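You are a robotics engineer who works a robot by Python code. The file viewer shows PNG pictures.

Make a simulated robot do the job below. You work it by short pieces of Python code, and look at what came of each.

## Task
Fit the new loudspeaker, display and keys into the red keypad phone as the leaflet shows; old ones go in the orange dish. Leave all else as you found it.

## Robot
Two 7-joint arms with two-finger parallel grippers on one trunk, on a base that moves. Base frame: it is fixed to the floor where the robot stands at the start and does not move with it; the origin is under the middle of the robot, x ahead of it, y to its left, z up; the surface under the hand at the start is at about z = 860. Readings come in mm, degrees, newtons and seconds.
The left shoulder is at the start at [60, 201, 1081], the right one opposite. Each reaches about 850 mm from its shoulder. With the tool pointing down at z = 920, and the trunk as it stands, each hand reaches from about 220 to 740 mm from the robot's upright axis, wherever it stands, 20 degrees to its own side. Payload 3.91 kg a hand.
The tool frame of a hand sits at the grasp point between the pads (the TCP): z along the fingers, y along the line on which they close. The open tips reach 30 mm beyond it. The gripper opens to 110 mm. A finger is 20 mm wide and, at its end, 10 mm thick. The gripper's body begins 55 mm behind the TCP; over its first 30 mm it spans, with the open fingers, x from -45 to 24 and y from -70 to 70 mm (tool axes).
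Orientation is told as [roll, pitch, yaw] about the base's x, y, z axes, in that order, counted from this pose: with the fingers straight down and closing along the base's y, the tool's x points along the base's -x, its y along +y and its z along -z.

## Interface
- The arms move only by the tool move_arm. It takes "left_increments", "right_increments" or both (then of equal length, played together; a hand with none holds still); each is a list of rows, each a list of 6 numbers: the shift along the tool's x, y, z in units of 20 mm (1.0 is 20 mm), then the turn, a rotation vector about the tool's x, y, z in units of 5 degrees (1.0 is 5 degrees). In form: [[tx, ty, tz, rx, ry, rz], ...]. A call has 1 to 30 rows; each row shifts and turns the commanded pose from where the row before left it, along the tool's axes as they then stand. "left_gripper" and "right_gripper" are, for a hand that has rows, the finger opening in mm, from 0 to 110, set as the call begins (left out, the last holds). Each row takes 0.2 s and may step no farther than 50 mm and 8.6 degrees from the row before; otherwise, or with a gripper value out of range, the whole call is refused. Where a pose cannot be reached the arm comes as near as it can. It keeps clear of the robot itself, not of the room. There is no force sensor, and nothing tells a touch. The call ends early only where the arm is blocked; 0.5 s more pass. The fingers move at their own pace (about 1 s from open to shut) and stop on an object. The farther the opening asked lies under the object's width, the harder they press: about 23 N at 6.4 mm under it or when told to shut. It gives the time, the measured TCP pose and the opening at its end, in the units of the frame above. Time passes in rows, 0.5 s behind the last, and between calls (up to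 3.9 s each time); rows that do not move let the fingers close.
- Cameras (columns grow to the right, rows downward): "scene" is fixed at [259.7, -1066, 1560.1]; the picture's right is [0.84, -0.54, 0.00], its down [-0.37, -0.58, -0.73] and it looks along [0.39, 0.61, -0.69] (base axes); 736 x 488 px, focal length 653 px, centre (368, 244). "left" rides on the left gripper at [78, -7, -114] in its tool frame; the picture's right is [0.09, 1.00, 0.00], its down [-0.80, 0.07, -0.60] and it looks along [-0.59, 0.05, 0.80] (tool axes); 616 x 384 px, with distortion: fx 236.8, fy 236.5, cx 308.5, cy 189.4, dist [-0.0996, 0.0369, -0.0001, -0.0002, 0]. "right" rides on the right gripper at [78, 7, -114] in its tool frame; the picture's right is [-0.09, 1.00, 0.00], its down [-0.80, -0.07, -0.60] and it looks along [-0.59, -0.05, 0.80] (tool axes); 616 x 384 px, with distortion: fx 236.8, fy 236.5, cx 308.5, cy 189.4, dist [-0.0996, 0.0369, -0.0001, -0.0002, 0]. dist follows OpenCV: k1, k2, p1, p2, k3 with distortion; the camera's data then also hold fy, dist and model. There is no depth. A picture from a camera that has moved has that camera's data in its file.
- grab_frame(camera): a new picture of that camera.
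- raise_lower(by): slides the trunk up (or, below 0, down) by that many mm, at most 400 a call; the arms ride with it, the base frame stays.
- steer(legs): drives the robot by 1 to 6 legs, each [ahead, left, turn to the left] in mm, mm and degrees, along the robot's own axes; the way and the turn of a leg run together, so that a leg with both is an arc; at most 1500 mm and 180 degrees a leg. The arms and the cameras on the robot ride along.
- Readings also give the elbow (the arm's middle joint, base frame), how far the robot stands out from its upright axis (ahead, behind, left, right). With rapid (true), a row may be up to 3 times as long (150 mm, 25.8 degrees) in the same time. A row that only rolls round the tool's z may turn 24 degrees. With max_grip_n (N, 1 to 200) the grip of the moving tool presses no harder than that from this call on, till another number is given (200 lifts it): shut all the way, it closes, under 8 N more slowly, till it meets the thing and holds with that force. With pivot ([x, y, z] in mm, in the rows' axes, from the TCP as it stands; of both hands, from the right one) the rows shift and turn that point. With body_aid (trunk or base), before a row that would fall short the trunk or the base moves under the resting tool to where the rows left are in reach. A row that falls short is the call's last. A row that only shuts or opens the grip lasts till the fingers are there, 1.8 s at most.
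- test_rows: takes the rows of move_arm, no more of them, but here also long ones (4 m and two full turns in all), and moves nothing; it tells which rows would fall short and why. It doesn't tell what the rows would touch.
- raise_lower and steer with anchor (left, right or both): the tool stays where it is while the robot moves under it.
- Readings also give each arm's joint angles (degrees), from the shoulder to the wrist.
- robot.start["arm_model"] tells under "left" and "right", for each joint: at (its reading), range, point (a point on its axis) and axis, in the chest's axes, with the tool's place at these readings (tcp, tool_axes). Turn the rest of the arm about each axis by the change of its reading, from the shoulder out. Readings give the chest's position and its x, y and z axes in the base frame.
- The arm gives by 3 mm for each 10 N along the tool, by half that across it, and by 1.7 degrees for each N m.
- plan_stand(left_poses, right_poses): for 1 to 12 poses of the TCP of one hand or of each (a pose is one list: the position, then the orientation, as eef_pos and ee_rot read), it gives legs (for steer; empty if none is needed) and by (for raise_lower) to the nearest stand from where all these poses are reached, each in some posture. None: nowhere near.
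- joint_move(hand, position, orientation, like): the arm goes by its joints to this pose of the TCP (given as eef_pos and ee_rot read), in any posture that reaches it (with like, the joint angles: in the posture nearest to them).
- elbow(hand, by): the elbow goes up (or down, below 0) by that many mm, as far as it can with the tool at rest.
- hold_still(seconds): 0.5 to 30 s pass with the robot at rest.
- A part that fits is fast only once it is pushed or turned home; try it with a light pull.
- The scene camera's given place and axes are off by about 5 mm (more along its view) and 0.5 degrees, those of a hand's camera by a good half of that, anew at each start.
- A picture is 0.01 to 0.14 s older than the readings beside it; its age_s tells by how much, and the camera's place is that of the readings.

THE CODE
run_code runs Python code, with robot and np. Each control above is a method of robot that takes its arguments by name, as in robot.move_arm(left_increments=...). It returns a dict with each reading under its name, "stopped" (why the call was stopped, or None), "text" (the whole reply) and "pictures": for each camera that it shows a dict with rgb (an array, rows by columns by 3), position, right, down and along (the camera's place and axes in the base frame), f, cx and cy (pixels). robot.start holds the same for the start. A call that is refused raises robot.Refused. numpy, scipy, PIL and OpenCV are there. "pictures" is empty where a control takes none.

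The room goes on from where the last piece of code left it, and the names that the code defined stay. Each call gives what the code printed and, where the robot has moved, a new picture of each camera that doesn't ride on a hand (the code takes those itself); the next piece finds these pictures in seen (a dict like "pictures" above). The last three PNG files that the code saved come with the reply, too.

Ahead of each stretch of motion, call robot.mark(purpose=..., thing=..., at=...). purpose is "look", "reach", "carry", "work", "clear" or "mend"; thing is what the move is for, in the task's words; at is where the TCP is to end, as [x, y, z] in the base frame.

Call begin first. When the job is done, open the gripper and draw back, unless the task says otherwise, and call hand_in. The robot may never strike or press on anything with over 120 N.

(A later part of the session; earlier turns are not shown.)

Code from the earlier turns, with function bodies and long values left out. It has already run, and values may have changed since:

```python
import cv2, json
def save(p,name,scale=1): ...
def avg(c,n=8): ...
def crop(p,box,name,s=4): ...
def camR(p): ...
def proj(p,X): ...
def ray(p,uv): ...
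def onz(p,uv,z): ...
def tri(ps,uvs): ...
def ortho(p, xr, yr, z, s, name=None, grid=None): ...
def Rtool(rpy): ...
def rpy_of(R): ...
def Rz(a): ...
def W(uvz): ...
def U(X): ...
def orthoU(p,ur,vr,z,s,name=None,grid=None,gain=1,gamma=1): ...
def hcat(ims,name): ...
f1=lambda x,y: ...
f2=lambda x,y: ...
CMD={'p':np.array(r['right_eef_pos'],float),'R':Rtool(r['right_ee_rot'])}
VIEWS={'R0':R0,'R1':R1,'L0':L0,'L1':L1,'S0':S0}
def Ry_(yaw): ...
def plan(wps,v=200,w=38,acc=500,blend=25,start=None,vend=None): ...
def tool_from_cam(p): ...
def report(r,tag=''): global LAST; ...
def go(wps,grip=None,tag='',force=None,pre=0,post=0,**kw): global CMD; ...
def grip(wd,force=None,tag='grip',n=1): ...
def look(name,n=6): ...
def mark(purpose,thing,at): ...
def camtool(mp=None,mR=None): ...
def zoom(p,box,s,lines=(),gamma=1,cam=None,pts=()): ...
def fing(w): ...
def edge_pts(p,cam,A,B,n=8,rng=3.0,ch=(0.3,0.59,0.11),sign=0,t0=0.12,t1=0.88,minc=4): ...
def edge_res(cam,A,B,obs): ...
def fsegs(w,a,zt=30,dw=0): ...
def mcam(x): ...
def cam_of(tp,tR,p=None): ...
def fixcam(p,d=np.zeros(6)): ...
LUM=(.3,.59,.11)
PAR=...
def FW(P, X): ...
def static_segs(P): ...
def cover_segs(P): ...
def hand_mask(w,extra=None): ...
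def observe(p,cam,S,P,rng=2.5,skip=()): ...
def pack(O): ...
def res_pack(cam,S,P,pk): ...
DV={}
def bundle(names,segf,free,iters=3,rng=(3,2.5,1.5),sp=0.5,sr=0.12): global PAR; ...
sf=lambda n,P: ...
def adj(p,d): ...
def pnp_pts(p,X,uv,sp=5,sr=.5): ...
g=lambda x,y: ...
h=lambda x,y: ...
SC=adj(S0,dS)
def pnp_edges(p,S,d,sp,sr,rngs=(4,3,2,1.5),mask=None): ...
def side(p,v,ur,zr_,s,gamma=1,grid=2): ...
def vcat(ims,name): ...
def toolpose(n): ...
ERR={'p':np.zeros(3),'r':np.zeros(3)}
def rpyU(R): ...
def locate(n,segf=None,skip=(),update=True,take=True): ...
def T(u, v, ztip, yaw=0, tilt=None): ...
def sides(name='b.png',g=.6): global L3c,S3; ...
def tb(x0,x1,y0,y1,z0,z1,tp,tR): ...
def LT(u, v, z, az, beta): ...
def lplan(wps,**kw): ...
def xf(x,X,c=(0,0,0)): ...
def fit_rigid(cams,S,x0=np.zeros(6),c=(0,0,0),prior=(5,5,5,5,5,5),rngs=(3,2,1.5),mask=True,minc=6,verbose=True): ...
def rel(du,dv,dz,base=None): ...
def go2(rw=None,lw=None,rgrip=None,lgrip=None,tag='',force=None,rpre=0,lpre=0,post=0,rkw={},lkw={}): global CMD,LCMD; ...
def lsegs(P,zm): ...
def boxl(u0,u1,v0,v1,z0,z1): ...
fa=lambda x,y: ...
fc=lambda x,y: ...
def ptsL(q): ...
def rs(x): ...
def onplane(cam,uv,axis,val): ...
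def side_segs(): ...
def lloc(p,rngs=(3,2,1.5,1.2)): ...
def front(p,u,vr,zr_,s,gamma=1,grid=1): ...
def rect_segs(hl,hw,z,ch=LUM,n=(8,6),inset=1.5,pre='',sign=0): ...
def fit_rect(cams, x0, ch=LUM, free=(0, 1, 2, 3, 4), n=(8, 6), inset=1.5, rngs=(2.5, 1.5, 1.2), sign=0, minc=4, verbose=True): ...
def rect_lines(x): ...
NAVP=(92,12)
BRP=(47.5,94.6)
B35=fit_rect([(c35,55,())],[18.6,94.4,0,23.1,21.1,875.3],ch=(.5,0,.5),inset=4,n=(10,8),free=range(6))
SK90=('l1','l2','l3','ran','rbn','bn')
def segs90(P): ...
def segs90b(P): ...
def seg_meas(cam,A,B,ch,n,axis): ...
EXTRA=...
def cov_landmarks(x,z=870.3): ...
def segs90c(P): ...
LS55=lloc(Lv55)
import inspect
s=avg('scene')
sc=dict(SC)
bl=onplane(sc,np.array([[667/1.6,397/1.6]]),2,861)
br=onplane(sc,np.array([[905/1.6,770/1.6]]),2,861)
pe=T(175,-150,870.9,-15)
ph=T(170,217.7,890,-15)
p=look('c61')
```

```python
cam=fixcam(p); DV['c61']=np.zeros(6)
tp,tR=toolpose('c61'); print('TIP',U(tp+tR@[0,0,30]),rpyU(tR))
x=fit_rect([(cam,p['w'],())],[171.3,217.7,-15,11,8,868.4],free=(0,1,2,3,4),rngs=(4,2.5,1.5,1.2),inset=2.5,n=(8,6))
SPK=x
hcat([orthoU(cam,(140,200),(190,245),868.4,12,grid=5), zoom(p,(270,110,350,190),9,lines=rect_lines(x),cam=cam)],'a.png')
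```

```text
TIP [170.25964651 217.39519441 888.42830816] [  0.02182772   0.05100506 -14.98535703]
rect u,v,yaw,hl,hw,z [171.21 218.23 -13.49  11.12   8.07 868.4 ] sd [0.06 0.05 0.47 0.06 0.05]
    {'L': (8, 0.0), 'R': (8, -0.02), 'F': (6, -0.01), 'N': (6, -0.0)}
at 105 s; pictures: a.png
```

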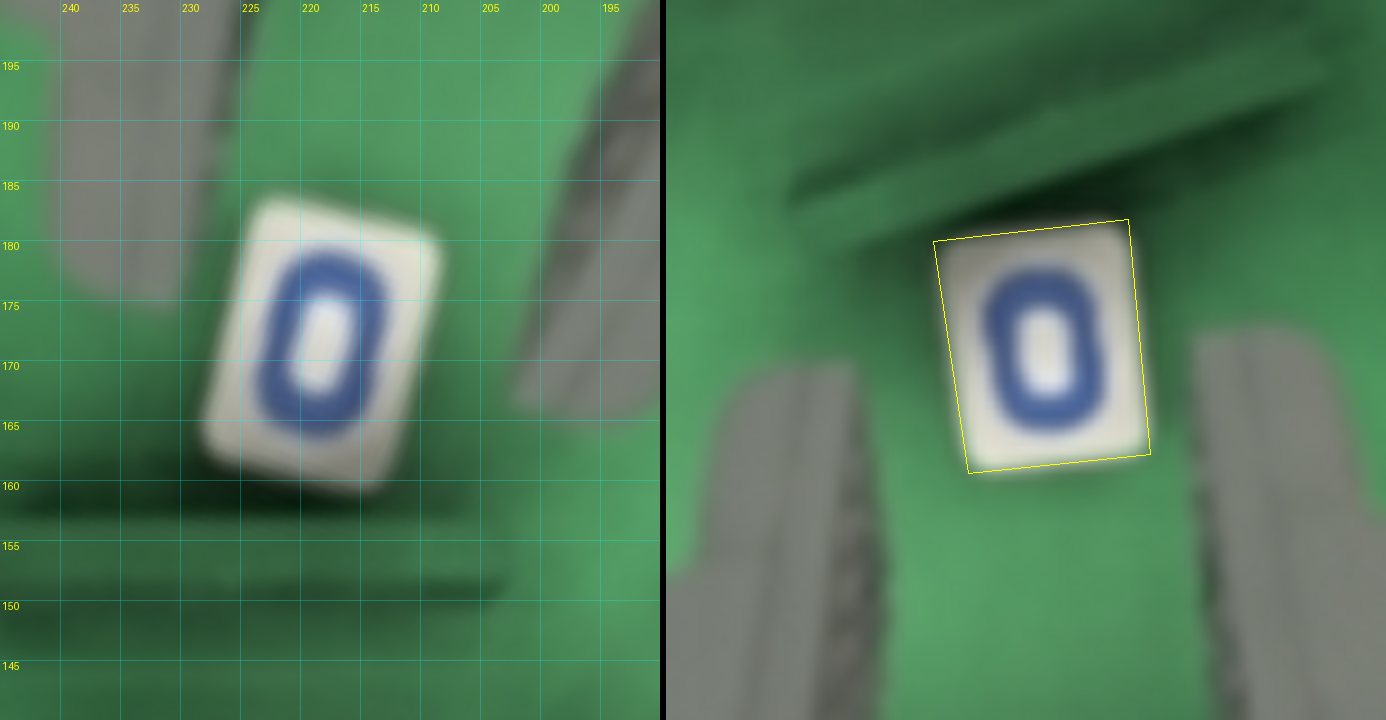

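```python
print(list(static_segs(PAR).keys()))
print({k:(round(v,2) if np.isscalar(v) else v) for k,v in PAR.items()})
for k in list(DV)[-25:]:
    v_=VIEWS[k]; tp,tR=tool_from_cam(v_); 
    print(k,DV[k].round(2),'cam-cmd',(U(tp)-U(v_['cmd'])).round(2) if 'cmd' in v_ else None, 'cmd',U(v_['cmd']).round(1) if 'cmd' in v_ else None)
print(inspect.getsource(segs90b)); print(EXTRA.keys() if isinstance(EXTRA,dict) else EXTRA)
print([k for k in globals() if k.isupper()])
```

```text
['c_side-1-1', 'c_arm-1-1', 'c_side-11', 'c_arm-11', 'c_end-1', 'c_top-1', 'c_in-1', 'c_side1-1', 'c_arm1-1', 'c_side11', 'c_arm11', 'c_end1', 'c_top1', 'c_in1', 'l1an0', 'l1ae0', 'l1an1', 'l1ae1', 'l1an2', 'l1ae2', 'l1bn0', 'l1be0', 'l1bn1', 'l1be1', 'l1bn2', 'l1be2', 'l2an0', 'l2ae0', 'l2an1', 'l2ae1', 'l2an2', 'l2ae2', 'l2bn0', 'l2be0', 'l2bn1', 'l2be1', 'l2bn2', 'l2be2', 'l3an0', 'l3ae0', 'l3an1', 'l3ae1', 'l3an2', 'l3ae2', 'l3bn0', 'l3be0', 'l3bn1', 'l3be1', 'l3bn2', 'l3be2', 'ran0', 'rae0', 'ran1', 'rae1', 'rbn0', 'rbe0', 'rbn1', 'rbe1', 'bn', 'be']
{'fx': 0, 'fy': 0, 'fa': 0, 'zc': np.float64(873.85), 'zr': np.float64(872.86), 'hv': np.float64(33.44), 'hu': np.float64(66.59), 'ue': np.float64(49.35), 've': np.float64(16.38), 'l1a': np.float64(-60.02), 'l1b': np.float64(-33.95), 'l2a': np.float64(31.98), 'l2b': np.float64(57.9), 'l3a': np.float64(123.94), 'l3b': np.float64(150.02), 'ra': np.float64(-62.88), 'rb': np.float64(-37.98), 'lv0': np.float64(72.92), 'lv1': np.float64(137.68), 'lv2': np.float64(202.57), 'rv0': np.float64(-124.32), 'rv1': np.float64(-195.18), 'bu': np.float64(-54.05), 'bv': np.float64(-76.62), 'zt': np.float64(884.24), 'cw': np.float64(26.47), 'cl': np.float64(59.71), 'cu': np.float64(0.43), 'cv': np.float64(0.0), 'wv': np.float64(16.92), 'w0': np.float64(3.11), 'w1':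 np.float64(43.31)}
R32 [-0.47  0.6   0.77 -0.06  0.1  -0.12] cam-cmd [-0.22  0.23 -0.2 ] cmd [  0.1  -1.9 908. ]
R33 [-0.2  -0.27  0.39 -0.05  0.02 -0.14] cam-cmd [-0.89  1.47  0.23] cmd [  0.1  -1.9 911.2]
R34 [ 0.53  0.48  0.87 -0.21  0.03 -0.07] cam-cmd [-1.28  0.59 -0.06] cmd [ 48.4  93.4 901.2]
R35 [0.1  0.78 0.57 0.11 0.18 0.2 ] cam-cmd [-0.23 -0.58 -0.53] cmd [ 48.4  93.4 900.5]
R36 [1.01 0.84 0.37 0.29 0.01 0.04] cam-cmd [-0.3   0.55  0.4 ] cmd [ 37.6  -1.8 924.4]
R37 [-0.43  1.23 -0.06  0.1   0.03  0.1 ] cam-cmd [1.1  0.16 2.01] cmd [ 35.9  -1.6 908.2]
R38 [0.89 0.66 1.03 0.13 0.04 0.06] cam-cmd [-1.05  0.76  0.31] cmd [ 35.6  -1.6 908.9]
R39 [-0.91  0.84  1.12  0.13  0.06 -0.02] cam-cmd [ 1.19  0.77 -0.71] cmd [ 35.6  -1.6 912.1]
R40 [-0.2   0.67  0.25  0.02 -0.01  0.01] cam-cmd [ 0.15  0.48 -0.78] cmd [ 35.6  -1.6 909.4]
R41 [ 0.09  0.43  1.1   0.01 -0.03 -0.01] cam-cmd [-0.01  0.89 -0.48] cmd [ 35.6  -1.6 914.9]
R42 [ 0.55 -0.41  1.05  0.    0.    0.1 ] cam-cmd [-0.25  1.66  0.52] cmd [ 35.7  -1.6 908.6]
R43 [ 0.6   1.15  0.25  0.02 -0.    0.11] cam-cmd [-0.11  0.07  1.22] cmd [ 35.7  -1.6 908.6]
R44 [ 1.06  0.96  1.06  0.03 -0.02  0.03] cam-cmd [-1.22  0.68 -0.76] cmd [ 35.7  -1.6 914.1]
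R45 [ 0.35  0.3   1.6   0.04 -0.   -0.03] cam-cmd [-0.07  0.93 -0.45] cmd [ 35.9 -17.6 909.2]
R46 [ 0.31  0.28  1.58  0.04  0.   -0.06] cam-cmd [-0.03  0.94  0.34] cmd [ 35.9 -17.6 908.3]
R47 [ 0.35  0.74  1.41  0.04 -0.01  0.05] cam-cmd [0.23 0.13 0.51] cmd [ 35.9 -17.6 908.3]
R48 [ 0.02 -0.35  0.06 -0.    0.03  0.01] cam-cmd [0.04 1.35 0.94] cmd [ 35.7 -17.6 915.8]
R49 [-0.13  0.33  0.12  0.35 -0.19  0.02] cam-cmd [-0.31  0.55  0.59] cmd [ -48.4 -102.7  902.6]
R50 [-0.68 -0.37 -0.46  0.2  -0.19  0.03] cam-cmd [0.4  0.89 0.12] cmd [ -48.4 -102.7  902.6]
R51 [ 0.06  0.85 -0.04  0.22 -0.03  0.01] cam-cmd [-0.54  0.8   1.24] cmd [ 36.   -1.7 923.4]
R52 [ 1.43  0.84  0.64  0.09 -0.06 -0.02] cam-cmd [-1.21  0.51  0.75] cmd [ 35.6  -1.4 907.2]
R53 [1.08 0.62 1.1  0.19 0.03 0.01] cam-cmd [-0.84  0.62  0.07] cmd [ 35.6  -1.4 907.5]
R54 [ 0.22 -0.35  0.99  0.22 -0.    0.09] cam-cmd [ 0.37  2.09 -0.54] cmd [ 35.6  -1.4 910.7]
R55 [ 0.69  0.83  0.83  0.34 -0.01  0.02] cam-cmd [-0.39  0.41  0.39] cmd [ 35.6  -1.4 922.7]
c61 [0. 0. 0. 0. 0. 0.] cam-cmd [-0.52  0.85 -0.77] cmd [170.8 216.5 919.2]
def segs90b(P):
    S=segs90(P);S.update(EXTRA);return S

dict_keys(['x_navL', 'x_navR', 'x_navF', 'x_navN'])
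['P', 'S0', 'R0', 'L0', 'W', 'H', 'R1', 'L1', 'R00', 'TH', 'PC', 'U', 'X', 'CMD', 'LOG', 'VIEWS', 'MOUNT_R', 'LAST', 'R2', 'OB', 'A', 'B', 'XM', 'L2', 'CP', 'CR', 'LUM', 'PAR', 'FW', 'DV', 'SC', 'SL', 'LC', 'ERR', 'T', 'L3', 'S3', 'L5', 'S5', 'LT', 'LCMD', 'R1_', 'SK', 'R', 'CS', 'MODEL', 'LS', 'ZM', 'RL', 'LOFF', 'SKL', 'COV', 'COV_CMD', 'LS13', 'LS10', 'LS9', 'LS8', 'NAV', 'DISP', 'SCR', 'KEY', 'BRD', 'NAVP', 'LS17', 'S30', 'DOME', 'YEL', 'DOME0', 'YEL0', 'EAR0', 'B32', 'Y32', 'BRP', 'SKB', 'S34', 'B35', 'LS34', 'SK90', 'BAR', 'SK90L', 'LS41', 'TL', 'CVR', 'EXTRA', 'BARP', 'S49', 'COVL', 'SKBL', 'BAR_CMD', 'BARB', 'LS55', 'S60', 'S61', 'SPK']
at 105 s; pictures: none, as the robot has not moved
```

```python
print(BRP, B35, NAVP)
v35=fixcam(VIEWS['R35'],DV['R35']); v34=fixcam(VIEWS['R34'],DV['R34'])
Yr=fit_rect([(v35,VIEWS['R35']['w'],())],[69.6,94.2,0.3,25.05,20.05,874.9],free=(0,1,2),ch=np.array([1,0.,-1]))
hcat([zoom(p,(0,0,360,220),4,lines=rect_lines(Yr)+[W(np.array([s_[0],s_[1]])) for k,s_ in static_segs(PAR).items() if k[:2] in('l2','l3')],cam=fixcam(p,np.array([.3,.5,.75,0,0,0])))],'a.png')
```

```text
(47.5, 94.6) [ 18.87210573  94.03479891   0.45576279  23.03841223  21.0733937  875.39638856] (92, 12)
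rect u,v,yaw,hl,hw,z [ 69.91  93.86   0.14  25.05  20.05 874.9 ] sd [0.08 0.07 0.24]
    {'L': (7, -0.2), 'R': (8, -0.19), 'N': (6, -0.01)}
at 105 s; pictures: a.png
```

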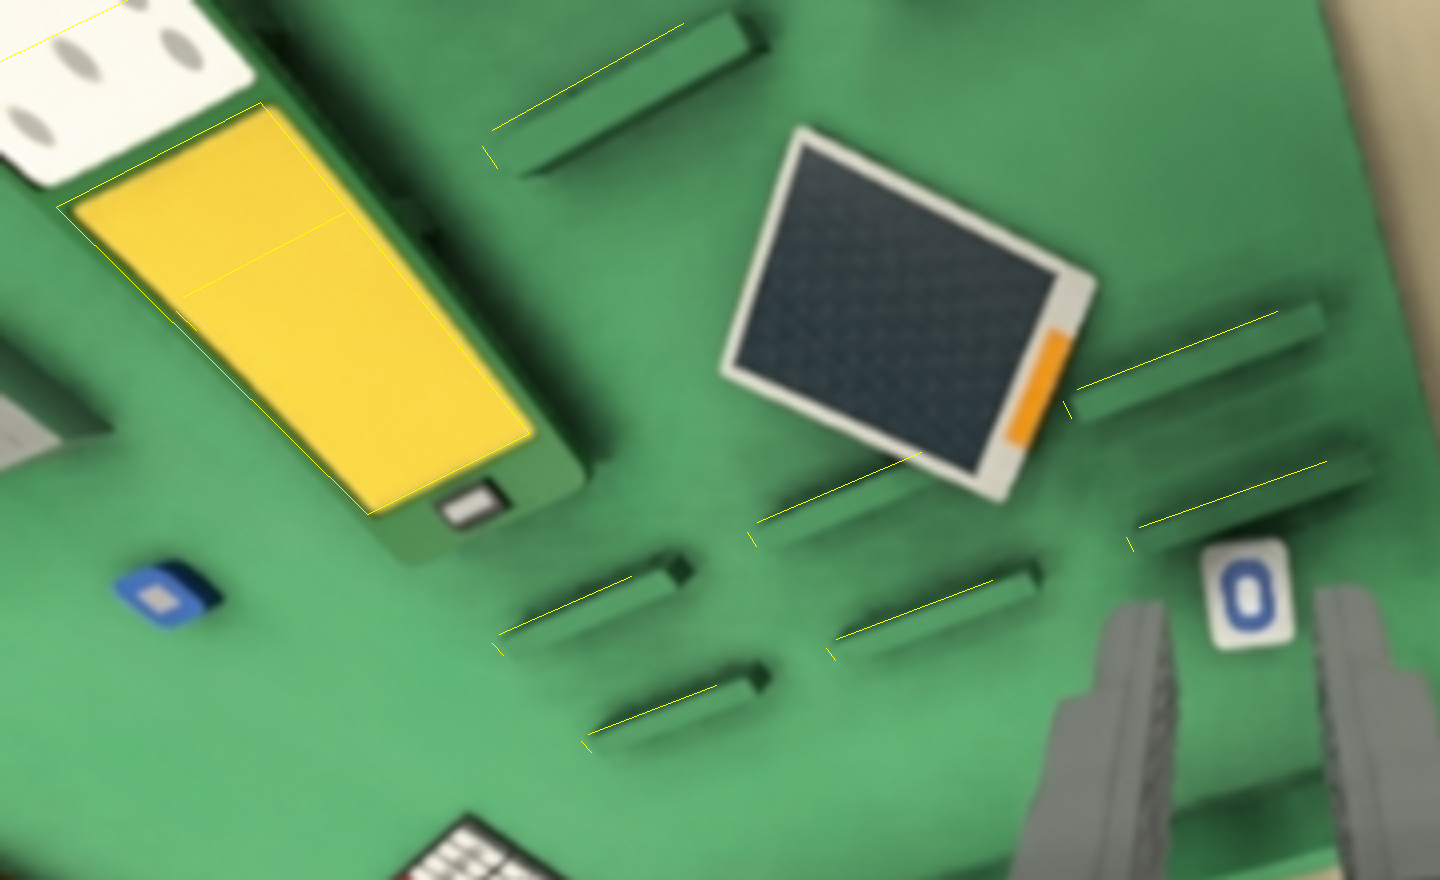

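```python
def placed(x,ch,pre,n=(8,6),inset=1.5):
    return {pre+k:(list(xf([x[0],x[1],0,0,0,x[2]],s_[0])),list(xf([x[0],x[1],0,0,0,x[2]],s_[1])),s_[2],s_[3]) for k,s_ in rect_segs(x[3],x[4],x[5],ch,n,inset).items()}
YCH=np.array([1,0.,0])
Yr2=fit_rect([(v35,VIEWS['R35']['w'],()),(v34,VIEWS['R34']['w'],())],[69.6,94.2,0.3,25.05,20.05,874.9],free=(0,1,2,3,4),ch=YCH)
def segs61(P):
    S={k:v for k,v in static_segs(P).items() if k[:2] in('l2','l3') and k not in('l2bn0','l2be0','l2an0','l2ae0','l3an1')}
    S.update(placed([69.8,94.05,0.2,25.2,20.15,874.9],YCH,'y_'));return S
VIEWS['c61']['skip']=()
c61=locate('c61',segs61,take=False,update=False)
hcat([zoom(p,(0,0,360,220),4,lines=[W(np.array([s_[0],s_[1]])) for k,s_ in segs61(PAR).items()],cam=c61)],'a.png')
x=fit_rect([(c61,p['w'],())],[171.3,217.7,-15,11,8,868.3],free=(0,1,2,3,4),rngs=(4,2.5,1.5,1.2),inset=2.5,n=(8,6))
```

```text
rect u,v,yaw,hl,hw,z [ 69.77  93.97   0.14  24.88  20.14 874.9 ] sd [5.66 0.04 0.13 5.66 0.04]
    {'L': (8, 0.17), 'R': (8, -0.02), 'N': (6, -0.04)}
    {'L': (8, -0.15), 'R': (6, 0.0), 'N': (6, 0.02)}
c61 TIP [169.61 217.12 889.96] rpy [  0.23   0.16 -14.89] | tip-cmd [-1.19  0.62  0.76] rot err [0.32 0.09 0.21] | d [-0.63 -0.39  1.53  0.23  0.05  0.09] n 59 med 0.1
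rect u,v,yaw,hl,hw,z [171.31 217.8  -13.41  11.21   8.15 868.3 ] sd [0.06 0.05 0.47 0.06 0.05]
    {'L': (8, 0.0), 'R': (8, -0.02), 'F': (6, -0.01), 'N': (6, -0.0)}
at 105 s; pictures: a.png
```

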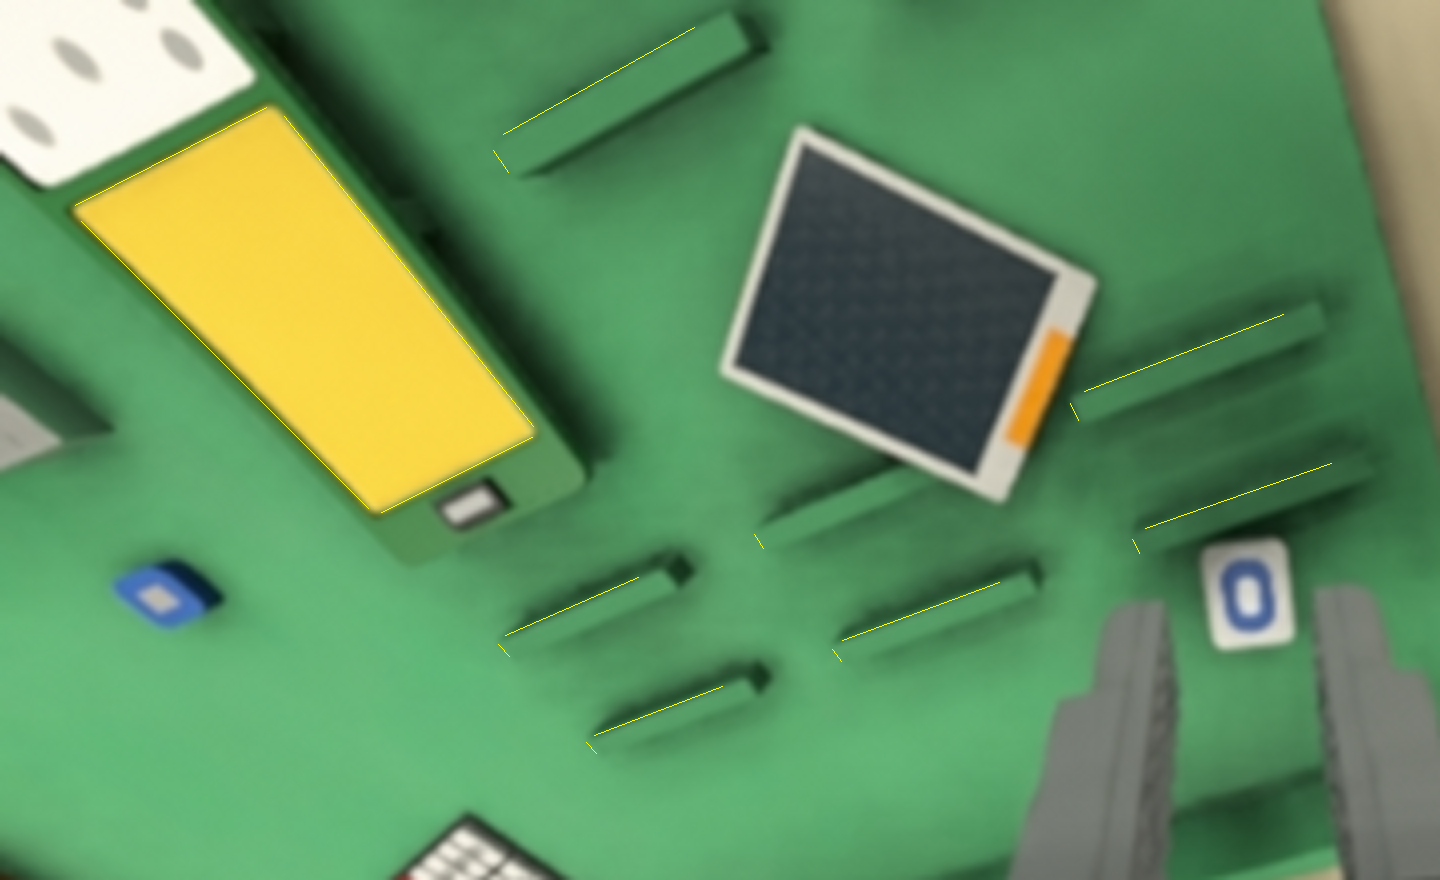

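```python
ERR['p']=np.array([-1.1,0.7,0.76]); ERR['r']=np.array([0.2,0.05,0.2])
pg=T(171.7,217.7,867.0,-13.4)
mark('reach','new loudspeaker',pg[0])
go([T(171.7,217.7,876,-13.4),pg],tag='down',vend=120,blend=5)
c62=locate('c62',segs61,update=False); p=VIEWS['c62']
x=fit_rect([(c62,p['w'],())],[171.3,217.8,-13.4,11.1,8.1,868.3],free=(0,1,2,3,4),inset=2.5,n=(8,6))
hcat([zoom(p,(260,110,360,200),8,lines=rect_lines(x),cam=c62)],'a.png')
```

```text
down t 106.3 cmdU [172.77 217.1  896.24] meas-cmd [-0.18 -0.48 -0.04] cam-cmd [-1.3   0.93 -0.76] rot [0.0, -0.1, -25.5] camrot [ -0.    -0.28 -25.39] w 23.3 chestz 1081.0 stopped None
c62 TIP [171.53 217.94 867.48] rpy [  0.25  -0.15 -13.65] | tip-cmd [-1.27  0.94  1.24] rot err [ 0.41 -0.15 -0.05] | d [-0.05 -0.2   1.99  0.28  0.07  0.02] n 43 med 0.1
rect u,v,yaw,hl,hw,z [171.4  218.02 -12.9   11.21   8.22 868.3 ] sd [0.07 0.05 0.48 0.07 0.05]
    {'L': (8, -0.01), 'R': (7, -0.06), 'F': (6, -0.01), 'N': (5, -0.01)}
at 106 s; pictures: scene, a.png
```

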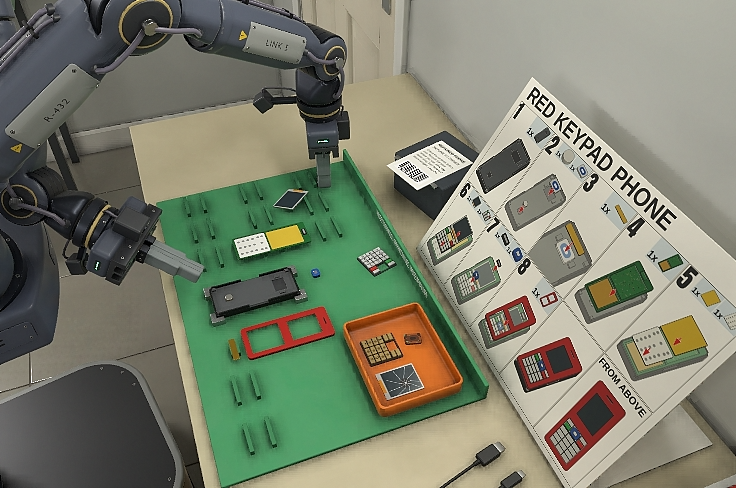

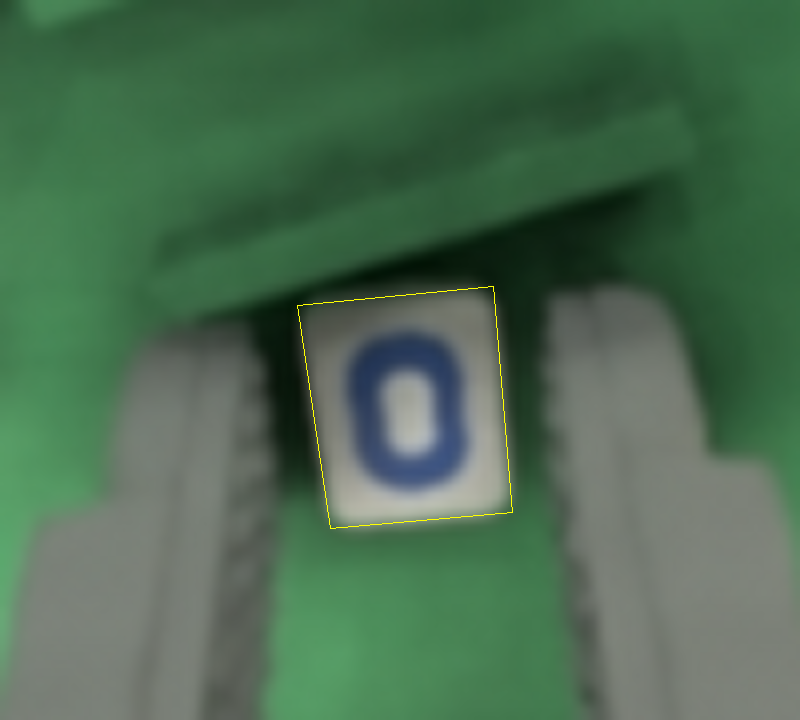

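```python
go([rel(0,0,-0.4)],grip=8,force=8,post=3,tag='close')
c63=locate('c63',segs61,update=False); p=VIEWS['c63']
x=fit_rect([(c63,p['w'],())],[171.3,217.8,-13.4,11.1,8.1,868.3],free=(0,1,2),inset=2.5,n=(8,6))
hcat([zoom(p,(270,120,350,200),8,lines=rect_lines(x),cam=c63),zoom(VIEWS['R53'],(270,120,350,200),8,gamma=.6)],'a.png')
```

```text
close t 108.1 cmdU [172.77 217.1  895.84] meas-cmd [ 0.11 -0.42  0.06] cam-cmd [-0.36 -0.19  0.02] rot [-0.4, 0.2, -25.4] camrot [ -0.41   0.07 -25.43] w 15.8 chestz 1081.0 stopped None
c63 TIP [172.07 217.95 867.18] rpy [ -0.12   0.13 -13.63] | tip-cmd [-0.73  0.95  1.34] rot err [ 0.11  0.2  -0.03] | d [-0.26  1.08  1.32  0.29 -0.01  0.09] n 46 med 0.12
rect u,v,yaw,hl,hw,z [171.99 217.56 -14.95  11.1    8.1  868.3 ] sd [2.07 7.74 1.52]
    {'F': (5, -0.13), 'N': (4, -0.11)}
at 108 s; pictures: scene, a.png
```

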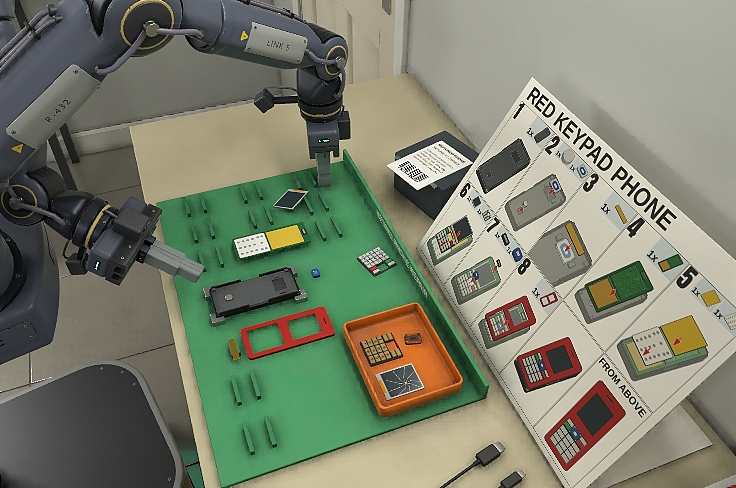

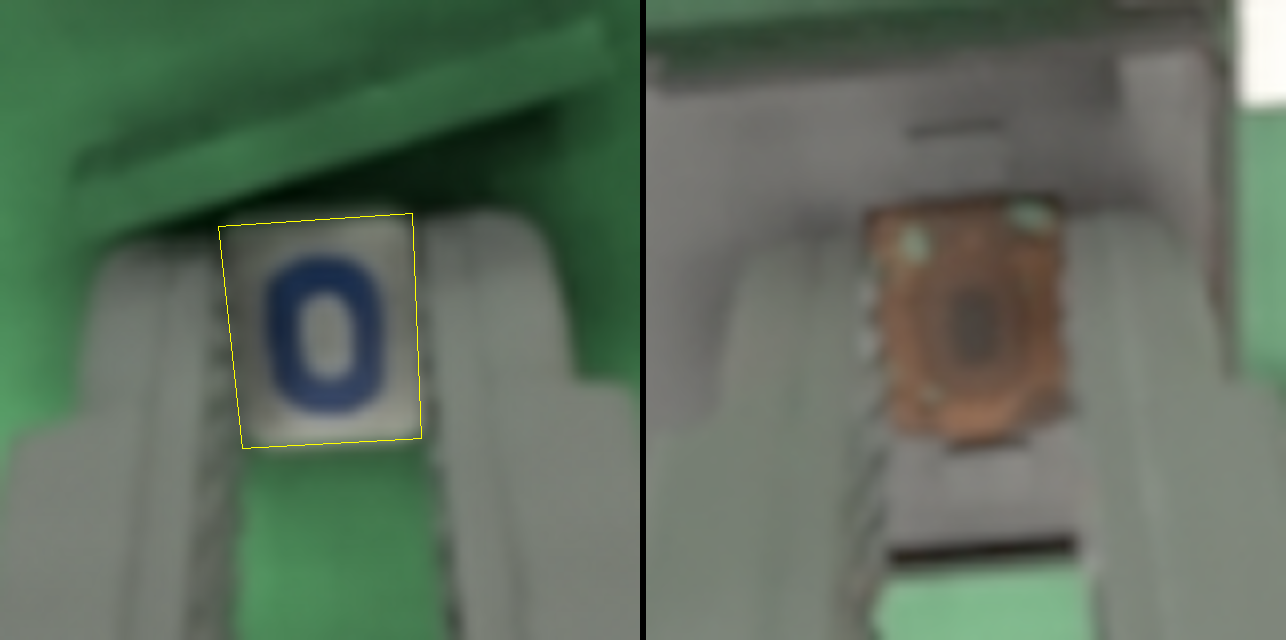

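```python
a_=rel(1,0,32)
ERR['p']=np.array([0.1,1.4,0.8]); ERR['r']=np.array([0.05,0,0.1])
ph=T(35.6,0.7,886,-90)
mark('carry','new loudspeaker',T(35.6,0.7,878.7,-90)[0])
go([a_,T(35.6,0.7,905,-90),ph],tag='to pocket',blend=18,vend=200)
c64=locate('c64',segs90b,skip=SK90); p=VIEWS['c64']
LS64=avg('left')
hcat([zoom(p,(260,100,360,200),7,gamma=.7),zoom(VIEWS['R54'],(260,100,360,200),7,gamma=.7)],'a.png')
```

```text
to pocket t 111.4 cmdU [ 35.5   -0.67 915.2 ] meas-cmd [-0.65 -0.59 -0.4 ] cam-cmd [ 0.57 -0.09 -0.11] rot [0.1, 0.0, -101.7] camrot [   0.07   -0.22 -101.73] w 15.8 chestz 1081.0 stopped None
c64 TIP [ 35.69   0.33 885.57] rpy [  0.06   0.15 -90.01] | tip-cmd [0.19 1.03 0.37] rot err [ 0.2  -0.06  0.09] | d [-0.42  1.02  0.47  0.37  0.01  0.01] n 49 med 0.13
at 111 s; pictures: scene, a.png
```

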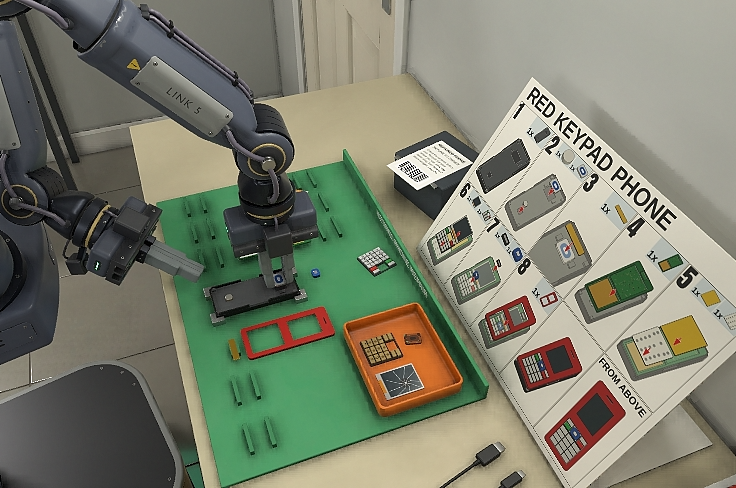

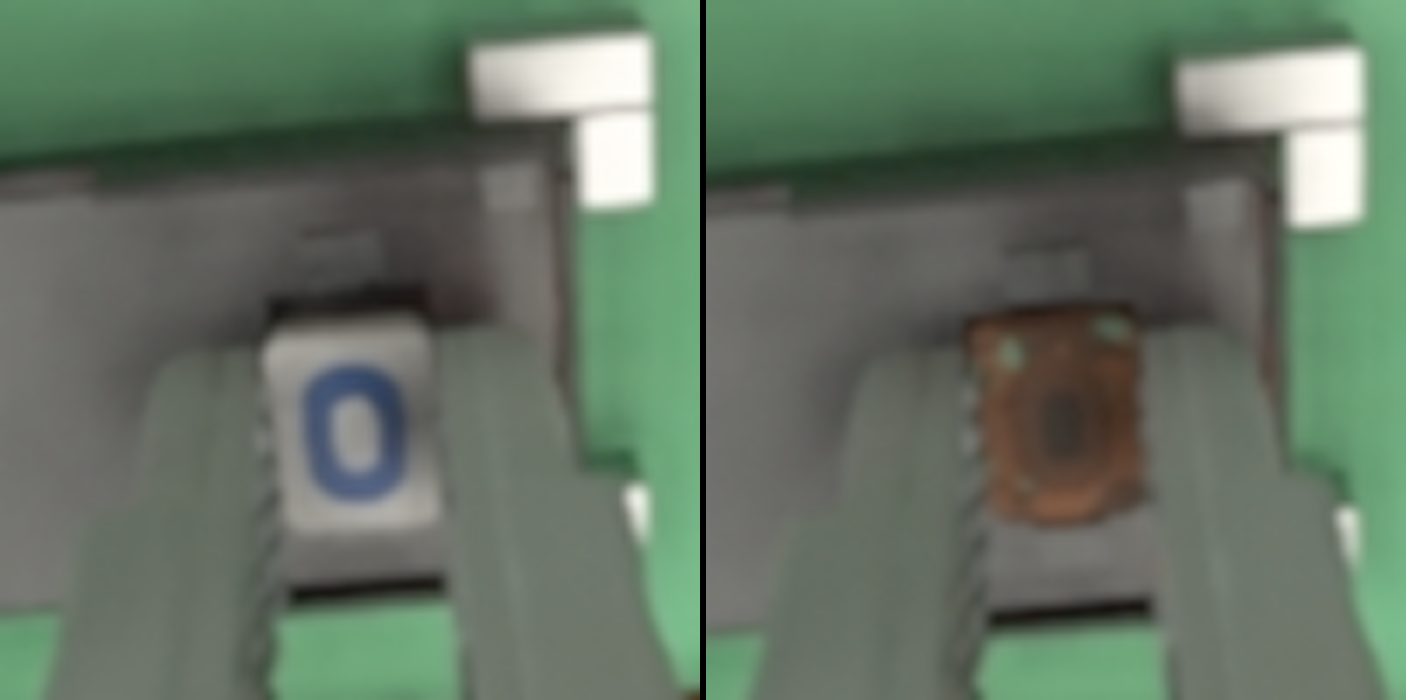

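```python
lc=lloc(LS64)
cc=proj(lc,W(np.array([35.6,0,883.]))).astype(int); print(cc)
box=(cc[0]-40,cc[1]-30,cc[0]+40,cc[1]+30)
hcat([zoom(LS64,box,9,gamma=.7).rotate(180),zoom(LS55,box,9,gamma=.7).rotate(180)],'a.png')
c55=fixcam(VIEWS['R55'],DV['R55'])
hcat([orthoU(c55,(20,52),(-20,22),877.8,16,grid=2,gamma=.6),orthoU(c64,(20,52),(-20,22),877.8,16,grid=2,gamma=.6)],'b.png')
for zt in (886.3,886.9,887.5):
    x=fit_rect([(c64,None,('L','R'))],[35.7,0,-90,11.1,8.1,zt],free=(1,3),inset=3,n=(8,6))
```

```text
[-0.72 -1.02 -1.05  0.21 -0.25  0.11] 79 0.14
[336 132]
rect u,v,yaw,hl,hw,z [ 35.7    0.07 -90.    11.28   8.1  886.3 ] sd [0.06 0.06]
    {'F': (6, -0.01), 'N': (6, 0.04)}
rect u,v,yaw,hl,hw,z [ 35.7    0.41 -90.    11.23   8.1  886.9 ] sd [0.06 0.06]
    {'F': (6, -0.01), 'N': (6, 0.03)}
rect u,v,yaw,hl,hw,z [ 35.7    0.75 -90.    11.19   8.1  887.5 ] sd [0.06 0.06]
    {'F': (6, -0.01), 'N': (6, 0.03)}
at 111 s; pictures: a.png, b.png
```

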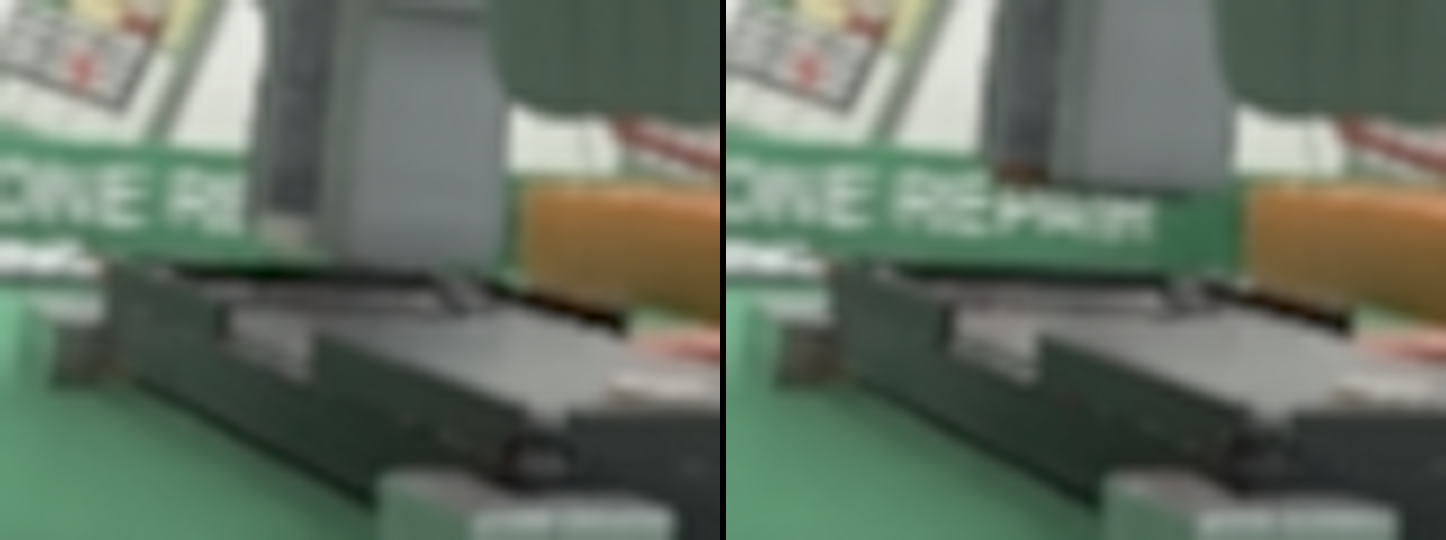

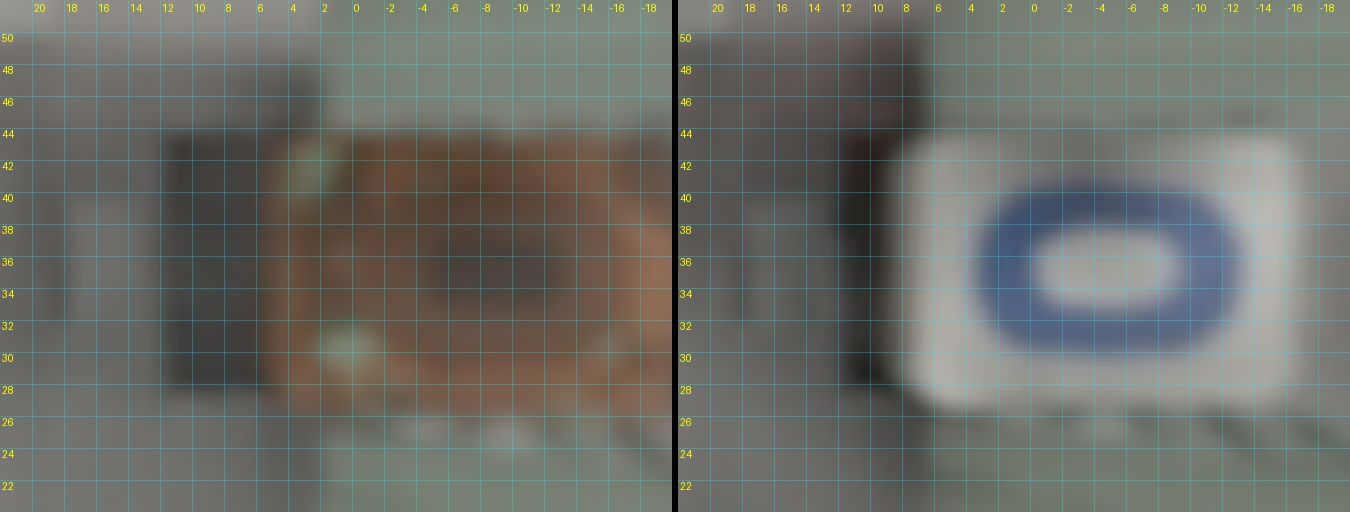

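```python
lc55=lloc(LS55)
vcat([side(lc,11.3,(10,60),(876,894),20,gamma=.8,grid=1),side(lc55,11.3,(10,60),(884,902),20,gamma=.8,grid=1)],'a.png')
# pocket edges from R55, and old speaker's seated pose from R51/R52
x=fit_rect([(c55,None,('F',))],[35.65,0.3,-90,11.4,8.2,877.8],free=(0,1,4),inset=1.5,n=(30,8),verbose=True)
for nme in ('R51','R52','R53'):
    cm=fixcam(VIEWS[nme],DV[nme]); tp,tR=toolpose(nme)
    print(nme,U(tp+tR@[0,0,30]).round(2))
    x=fit_rect([(cm,None,())],[35.6,0.1,-90,11.1,8.,879.5],free=(0,1,3,4),inset=3,n=(8,6),ch=np.array([1,0,-1.]))
def prof(cam,A,B,n=60,ch=LUM,wid=None):
    t=np.linspace(0,1,n)[:,None];A=np.array(A,float);B=np.array(B,float);out=0
    offs=[np.zeros(3)] if wid is None else [np.array(wid)*k for k in np.linspace(-1,1,9)]
    for o in offs:
        uv=(proj(cam,W(A+(B-A)*t+o))-.5).astype(np.float32)
        out=out+cv2.remap(cam['rgb'].astype(np.float32),uv[None,:,0],uv[None,:,1],cv2.INTER_CUBIC)[0]@np.array(ch)
    return (A+(B-A)*t),out/len(offs)
P_,y=prof(c55,(24,8.5,877.8),(47,8.5,877.8),47,wid=(0,2,0)); print(np.c_[P_[:,0],y].round(1).tolist())
P_,y=prof(c55,(35.6,21,877.8),(35.6,5,877.8),33,wid=(3,0,0)); print(np.c_[P_[:,1],y].round(1).tolist())
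```

```text
[-0.46 -4.2   0.23  0.42  0.05  0.17] 36 0.17
rect u,v,yaw,hl,hw,z [ 35.65   0.56 -90.    11.4    8.24 877.8 ] sd [0.04 0.09 0.04]
    {'L': (27, 0.01), 'R': (10, -0.01), 'N': (8, 0.02)}
R51 [ 35.53   0.05 894.6 ]
rect u,v,yaw,hl,hw,z [ 35.47   0.54 -90.    11.03   8.01 879.5 ] sd [0.06 0.09 0.09 0.06]
    {'L': (8, 0.02), 'R': (8, -0.02), 'F': (6, -0.01), 'N': (4, 0.0)}
R52 [ 35.69  -0.19 878.6 ]
rect u,v,yaw,hl,hw,z [ 35.69   0.6  -90.    11.14   8.   879.5 ] sd [0.06 0.08 0.08 0.06]
    {'L': (8, -0.01), 'R': (8, 0.0), 'F': (6, 0.02), 'N': (5, 0.01)}
R53 [ 35.65  -0.13 878.67]
rect u,v,yaw,hl,hw,z [ 35.63   1.07 -90.    11.36   7.76 879.5 ] sd [0.06 0.1  0.1  0.06]
    {'L': (8, 0.01), 'R': (8, 0.01), 'F': (6, -0.02), 'N': (5, 0.04)}
[[24.0, 58.3], [24.5, 58.2], [25.0, 58.0], [25.5, 57.3], [26.0, 55.9], [26.5, 53.2], [27.0, 46.5], [27.5, 36.4], [28.0, 27.8], [28.5, 23.4], [29.0, 23.2], [29.5, 24.4], [30.0, 25.1], [30.5, 25.0], [31.0, 24.9], [31.5, 25.2], [32.0, 26.0], [32.5, 27.0], [33.0, 27.8], [33.5, 28.4], [34.0, 28.5], [34.5, 28.3], [35.0, 28.1], [35.5, 28.0], [36.0, 27.7], [36.5, 27.6], [37.0, 27.2], [37.5, 26.5], [38.0, 25.5], [38.5, 25.1], [39.0, 25.2], [39.5, 25.6], [40.0, 26.2], [40.5, 26.2], [41.0, 26.1], [41.5, 25.8], [42.0, 25.3], [42.5, 24.8], [43.0, 26.7], [43.5, 32.1], [44.0, 40.7], [44.5, 48.6], [45.0, 52.1], [45.5, 53.5], [46.0, 54.3], [46.5, 55.2], [47.0, 56.4]]
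[[21.0, 51.3], [20.5, 49.4], [20.0, 48.1], [19.5, 46.6], [19.0, 44.5], [18.5, 43.1], [18.0, 46.2], [17.5, 52.9], [17.0, 59.4], [16.5, 62.2], [16.0, 61.8], [15.5, 61.1], [15.0, 60.4], [14.5, 59.6], [14.0, 58.3], [13.5, 55.9], [13.0, 52.3], [12.5, 46.5], [12.0, 39.4], [11.5, 33.0], [11.0, 28.9], [10.5, 27.7], [10.0, 27.5], [9.5, 27.2], [9.0, 26.9], [8.5, 27.0], [8.0, 27.3], [7.5, 27.4], [7.0, 27.4], [6.5, 27.1], [6.0, 27.5], [5.5, 30.0], [5.0, 34.3]]
at 111 s; pictures: a.png
```

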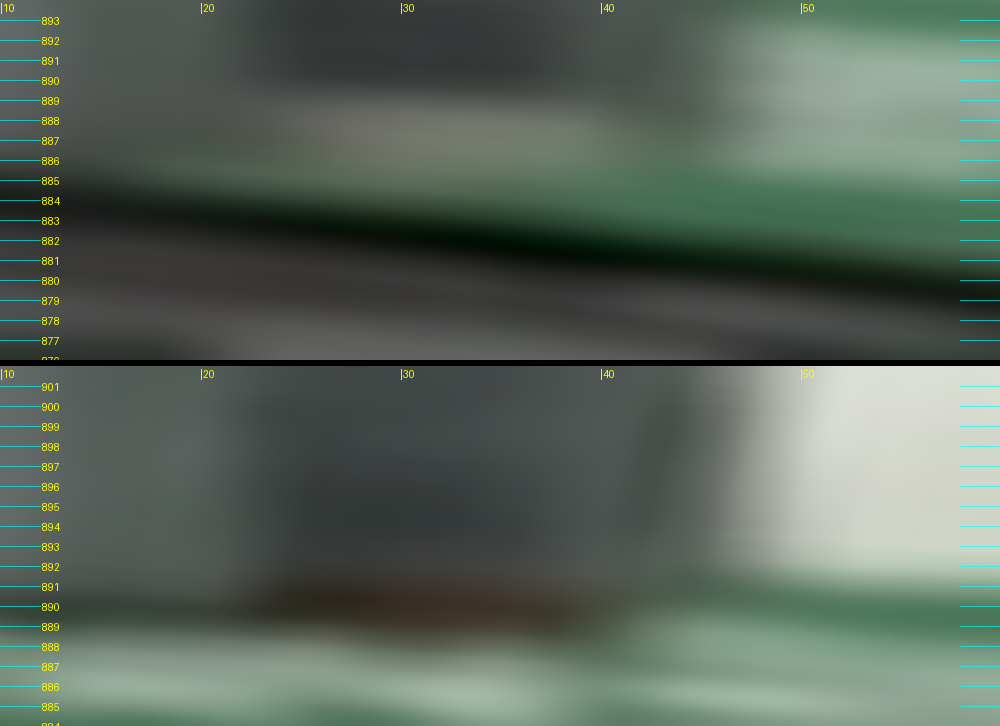

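```python
ERR['p']=np.array([0.2,1.1,0.5]); ERR['r']=np.array([0.15,0,0.1])
go([T(35.65,0.3,878.5,-90)],tag='lower',vend=60,acc=200)
c65=locate('c65',segs90b,skip=SK90,update=False); p=VIEWS['c65']
hcat([zoom(p,(260,100,360,200),7,gamma=.7),zoom(VIEWS['R53'],(260,100,360,200),7,gamma=.7)],'a.png')
for zt in (879.5,880.3):
    x=fit_rect([(c65,None,('L','R'))],[35.7,0.5,-90,11.1,8.1,zt],free=(1,3),inset=3,n=(8,6))
```

```text
lower t 112.2 cmdU [ 35.45  -0.72 908.  ] meas-cmd [-0.58 -0.13  1.2 ] cam-cmd [-0.26  0.68  0.29] rot [0.2, 0.0, -101.7] camrot [   0.07   -0.07 -101.71] w 15.8 chestz 1081.0 stopped None
c65 TIP [ 35.37   0.38 878.86] rpy [  0.05   0.13 -89.97] | tip-cmd [-0.08  1.18  0.86] rot err [ 0.28 -0.05  0.13] | d [0.16 0.36 0.57 0.21 0.02 0.03] n 48 med 0.16
rect u,v,yaw,hl,hw,z [ 35.7    0.1  -90.    11.21   8.1  879.5 ] sd [0.06 0.06]
    {'F': (6, -0.0), 'N': (6, -0.03)}
rect u,v,yaw,hl,hw,z [ 35.7    0.55 -90.    11.15   8.1  880.3 ] sd [0.06 0.06]
    {'F': (6, -0.0), 'N': (6, -0.04)}
at 112 s; pictures: scene, a.png
```

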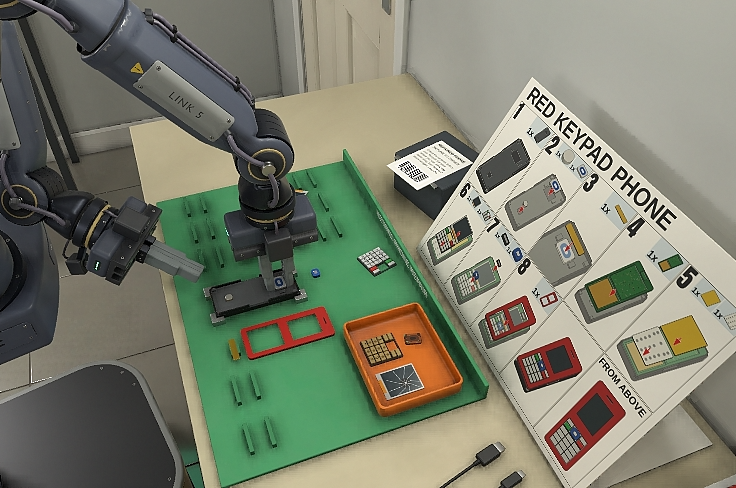

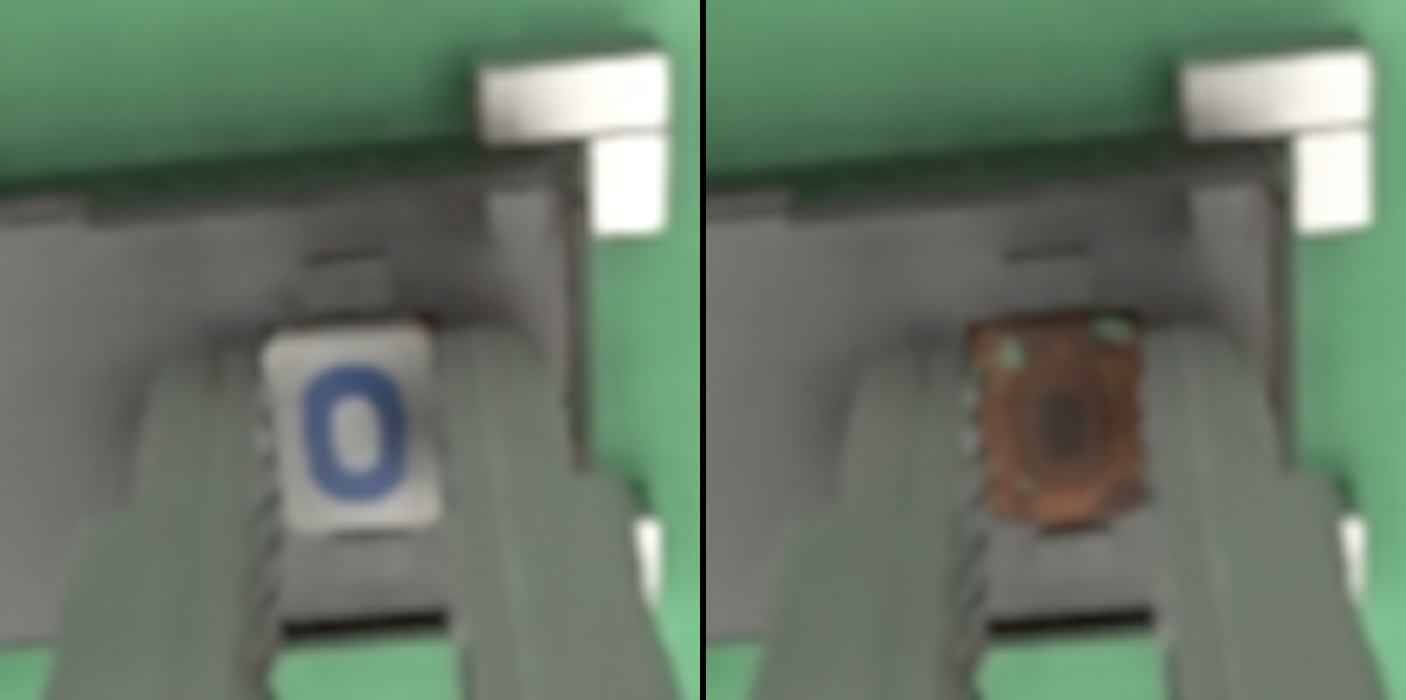

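```python
go([rel(0.3,0,-0.3)],tag='seat')
c66=locate('c66',segs90b,skip=SK90,update=False)
mark('clear','new loudspeaker',CMD['p'])
grip(19,tag='release')
c67=locate('c67',segs90b,skip=SK90,update=False); p=VIEWS['c67']
hcat([zoom(VIEWS['c66'],(270,120,350,200),6,gamma=.7),zoom(p,(270,120,350,200),6,gamma=.7),zoom(VIEWS['R52'],(270,120,350,200),6,gamma=.7)],'a.png')
for zt in (879.5,):
    x=fit_rect([(c67,None,())],[35.7,0.5,-90,11.1,8.1,zt],free=(0,1,2,3,4),inset=3,n=(8,6))
```

```text
seat t 112.9 cmdU [ 35.75  -0.72 907.7 ] meas-cmd [-0.75  0.2   1.1 ] cam-cmd [-0.53  1.07  0.12] rot [0.2, 0.0, -101.7] camrot [   0.02   -0.09 -101.7 ] w 15.9 chestz 1081.8 stopped None
c66 TIP [ 35.49   0.76 878.42] rpy [  0.02   0.06 -89.96] | tip-cmd [-0.26  1.56  0.72] rot err [ 0.21 -0.02  0.14] | d [0.25 0.38 0.6  0.15 0.01 0.04] n 47 med 0.17
release t 113.5 cmdU [ 35.75  -0.72 907.7 ] meas-cmd [-0.57 -0.17  1.1 ] cam-cmd [-0.26  0.73  0.17] rot [0.1, 0.0, -101.7] camrot [  -0.05   -0.05 -101.68] w 18.7 chestz 1081.8 stopped None
c67 TIP [ 35.66   0.35 878.46] rpy [ -0.04   0.12 -89.97] | tip-cmd [-0.09  1.15  0.76] rot err [0.27 0.04 0.13] | d [ 0.19  0.27  0.59  0.17 -0.01  0.01] n 47 med 0.16
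rect u,v,yaw,hl,hw,z [ 35.54   0.72 -89.56  11.2    8.07 879.5 ] sd [0.05 0.06 0.5  0.06 0.05]
    {'L': (8, 0.01), 'R': (8, 0.03), 'F': (6, -0.01), 'N': (6, 0.01)}
at 114 s; pictures: scene, a.png
```

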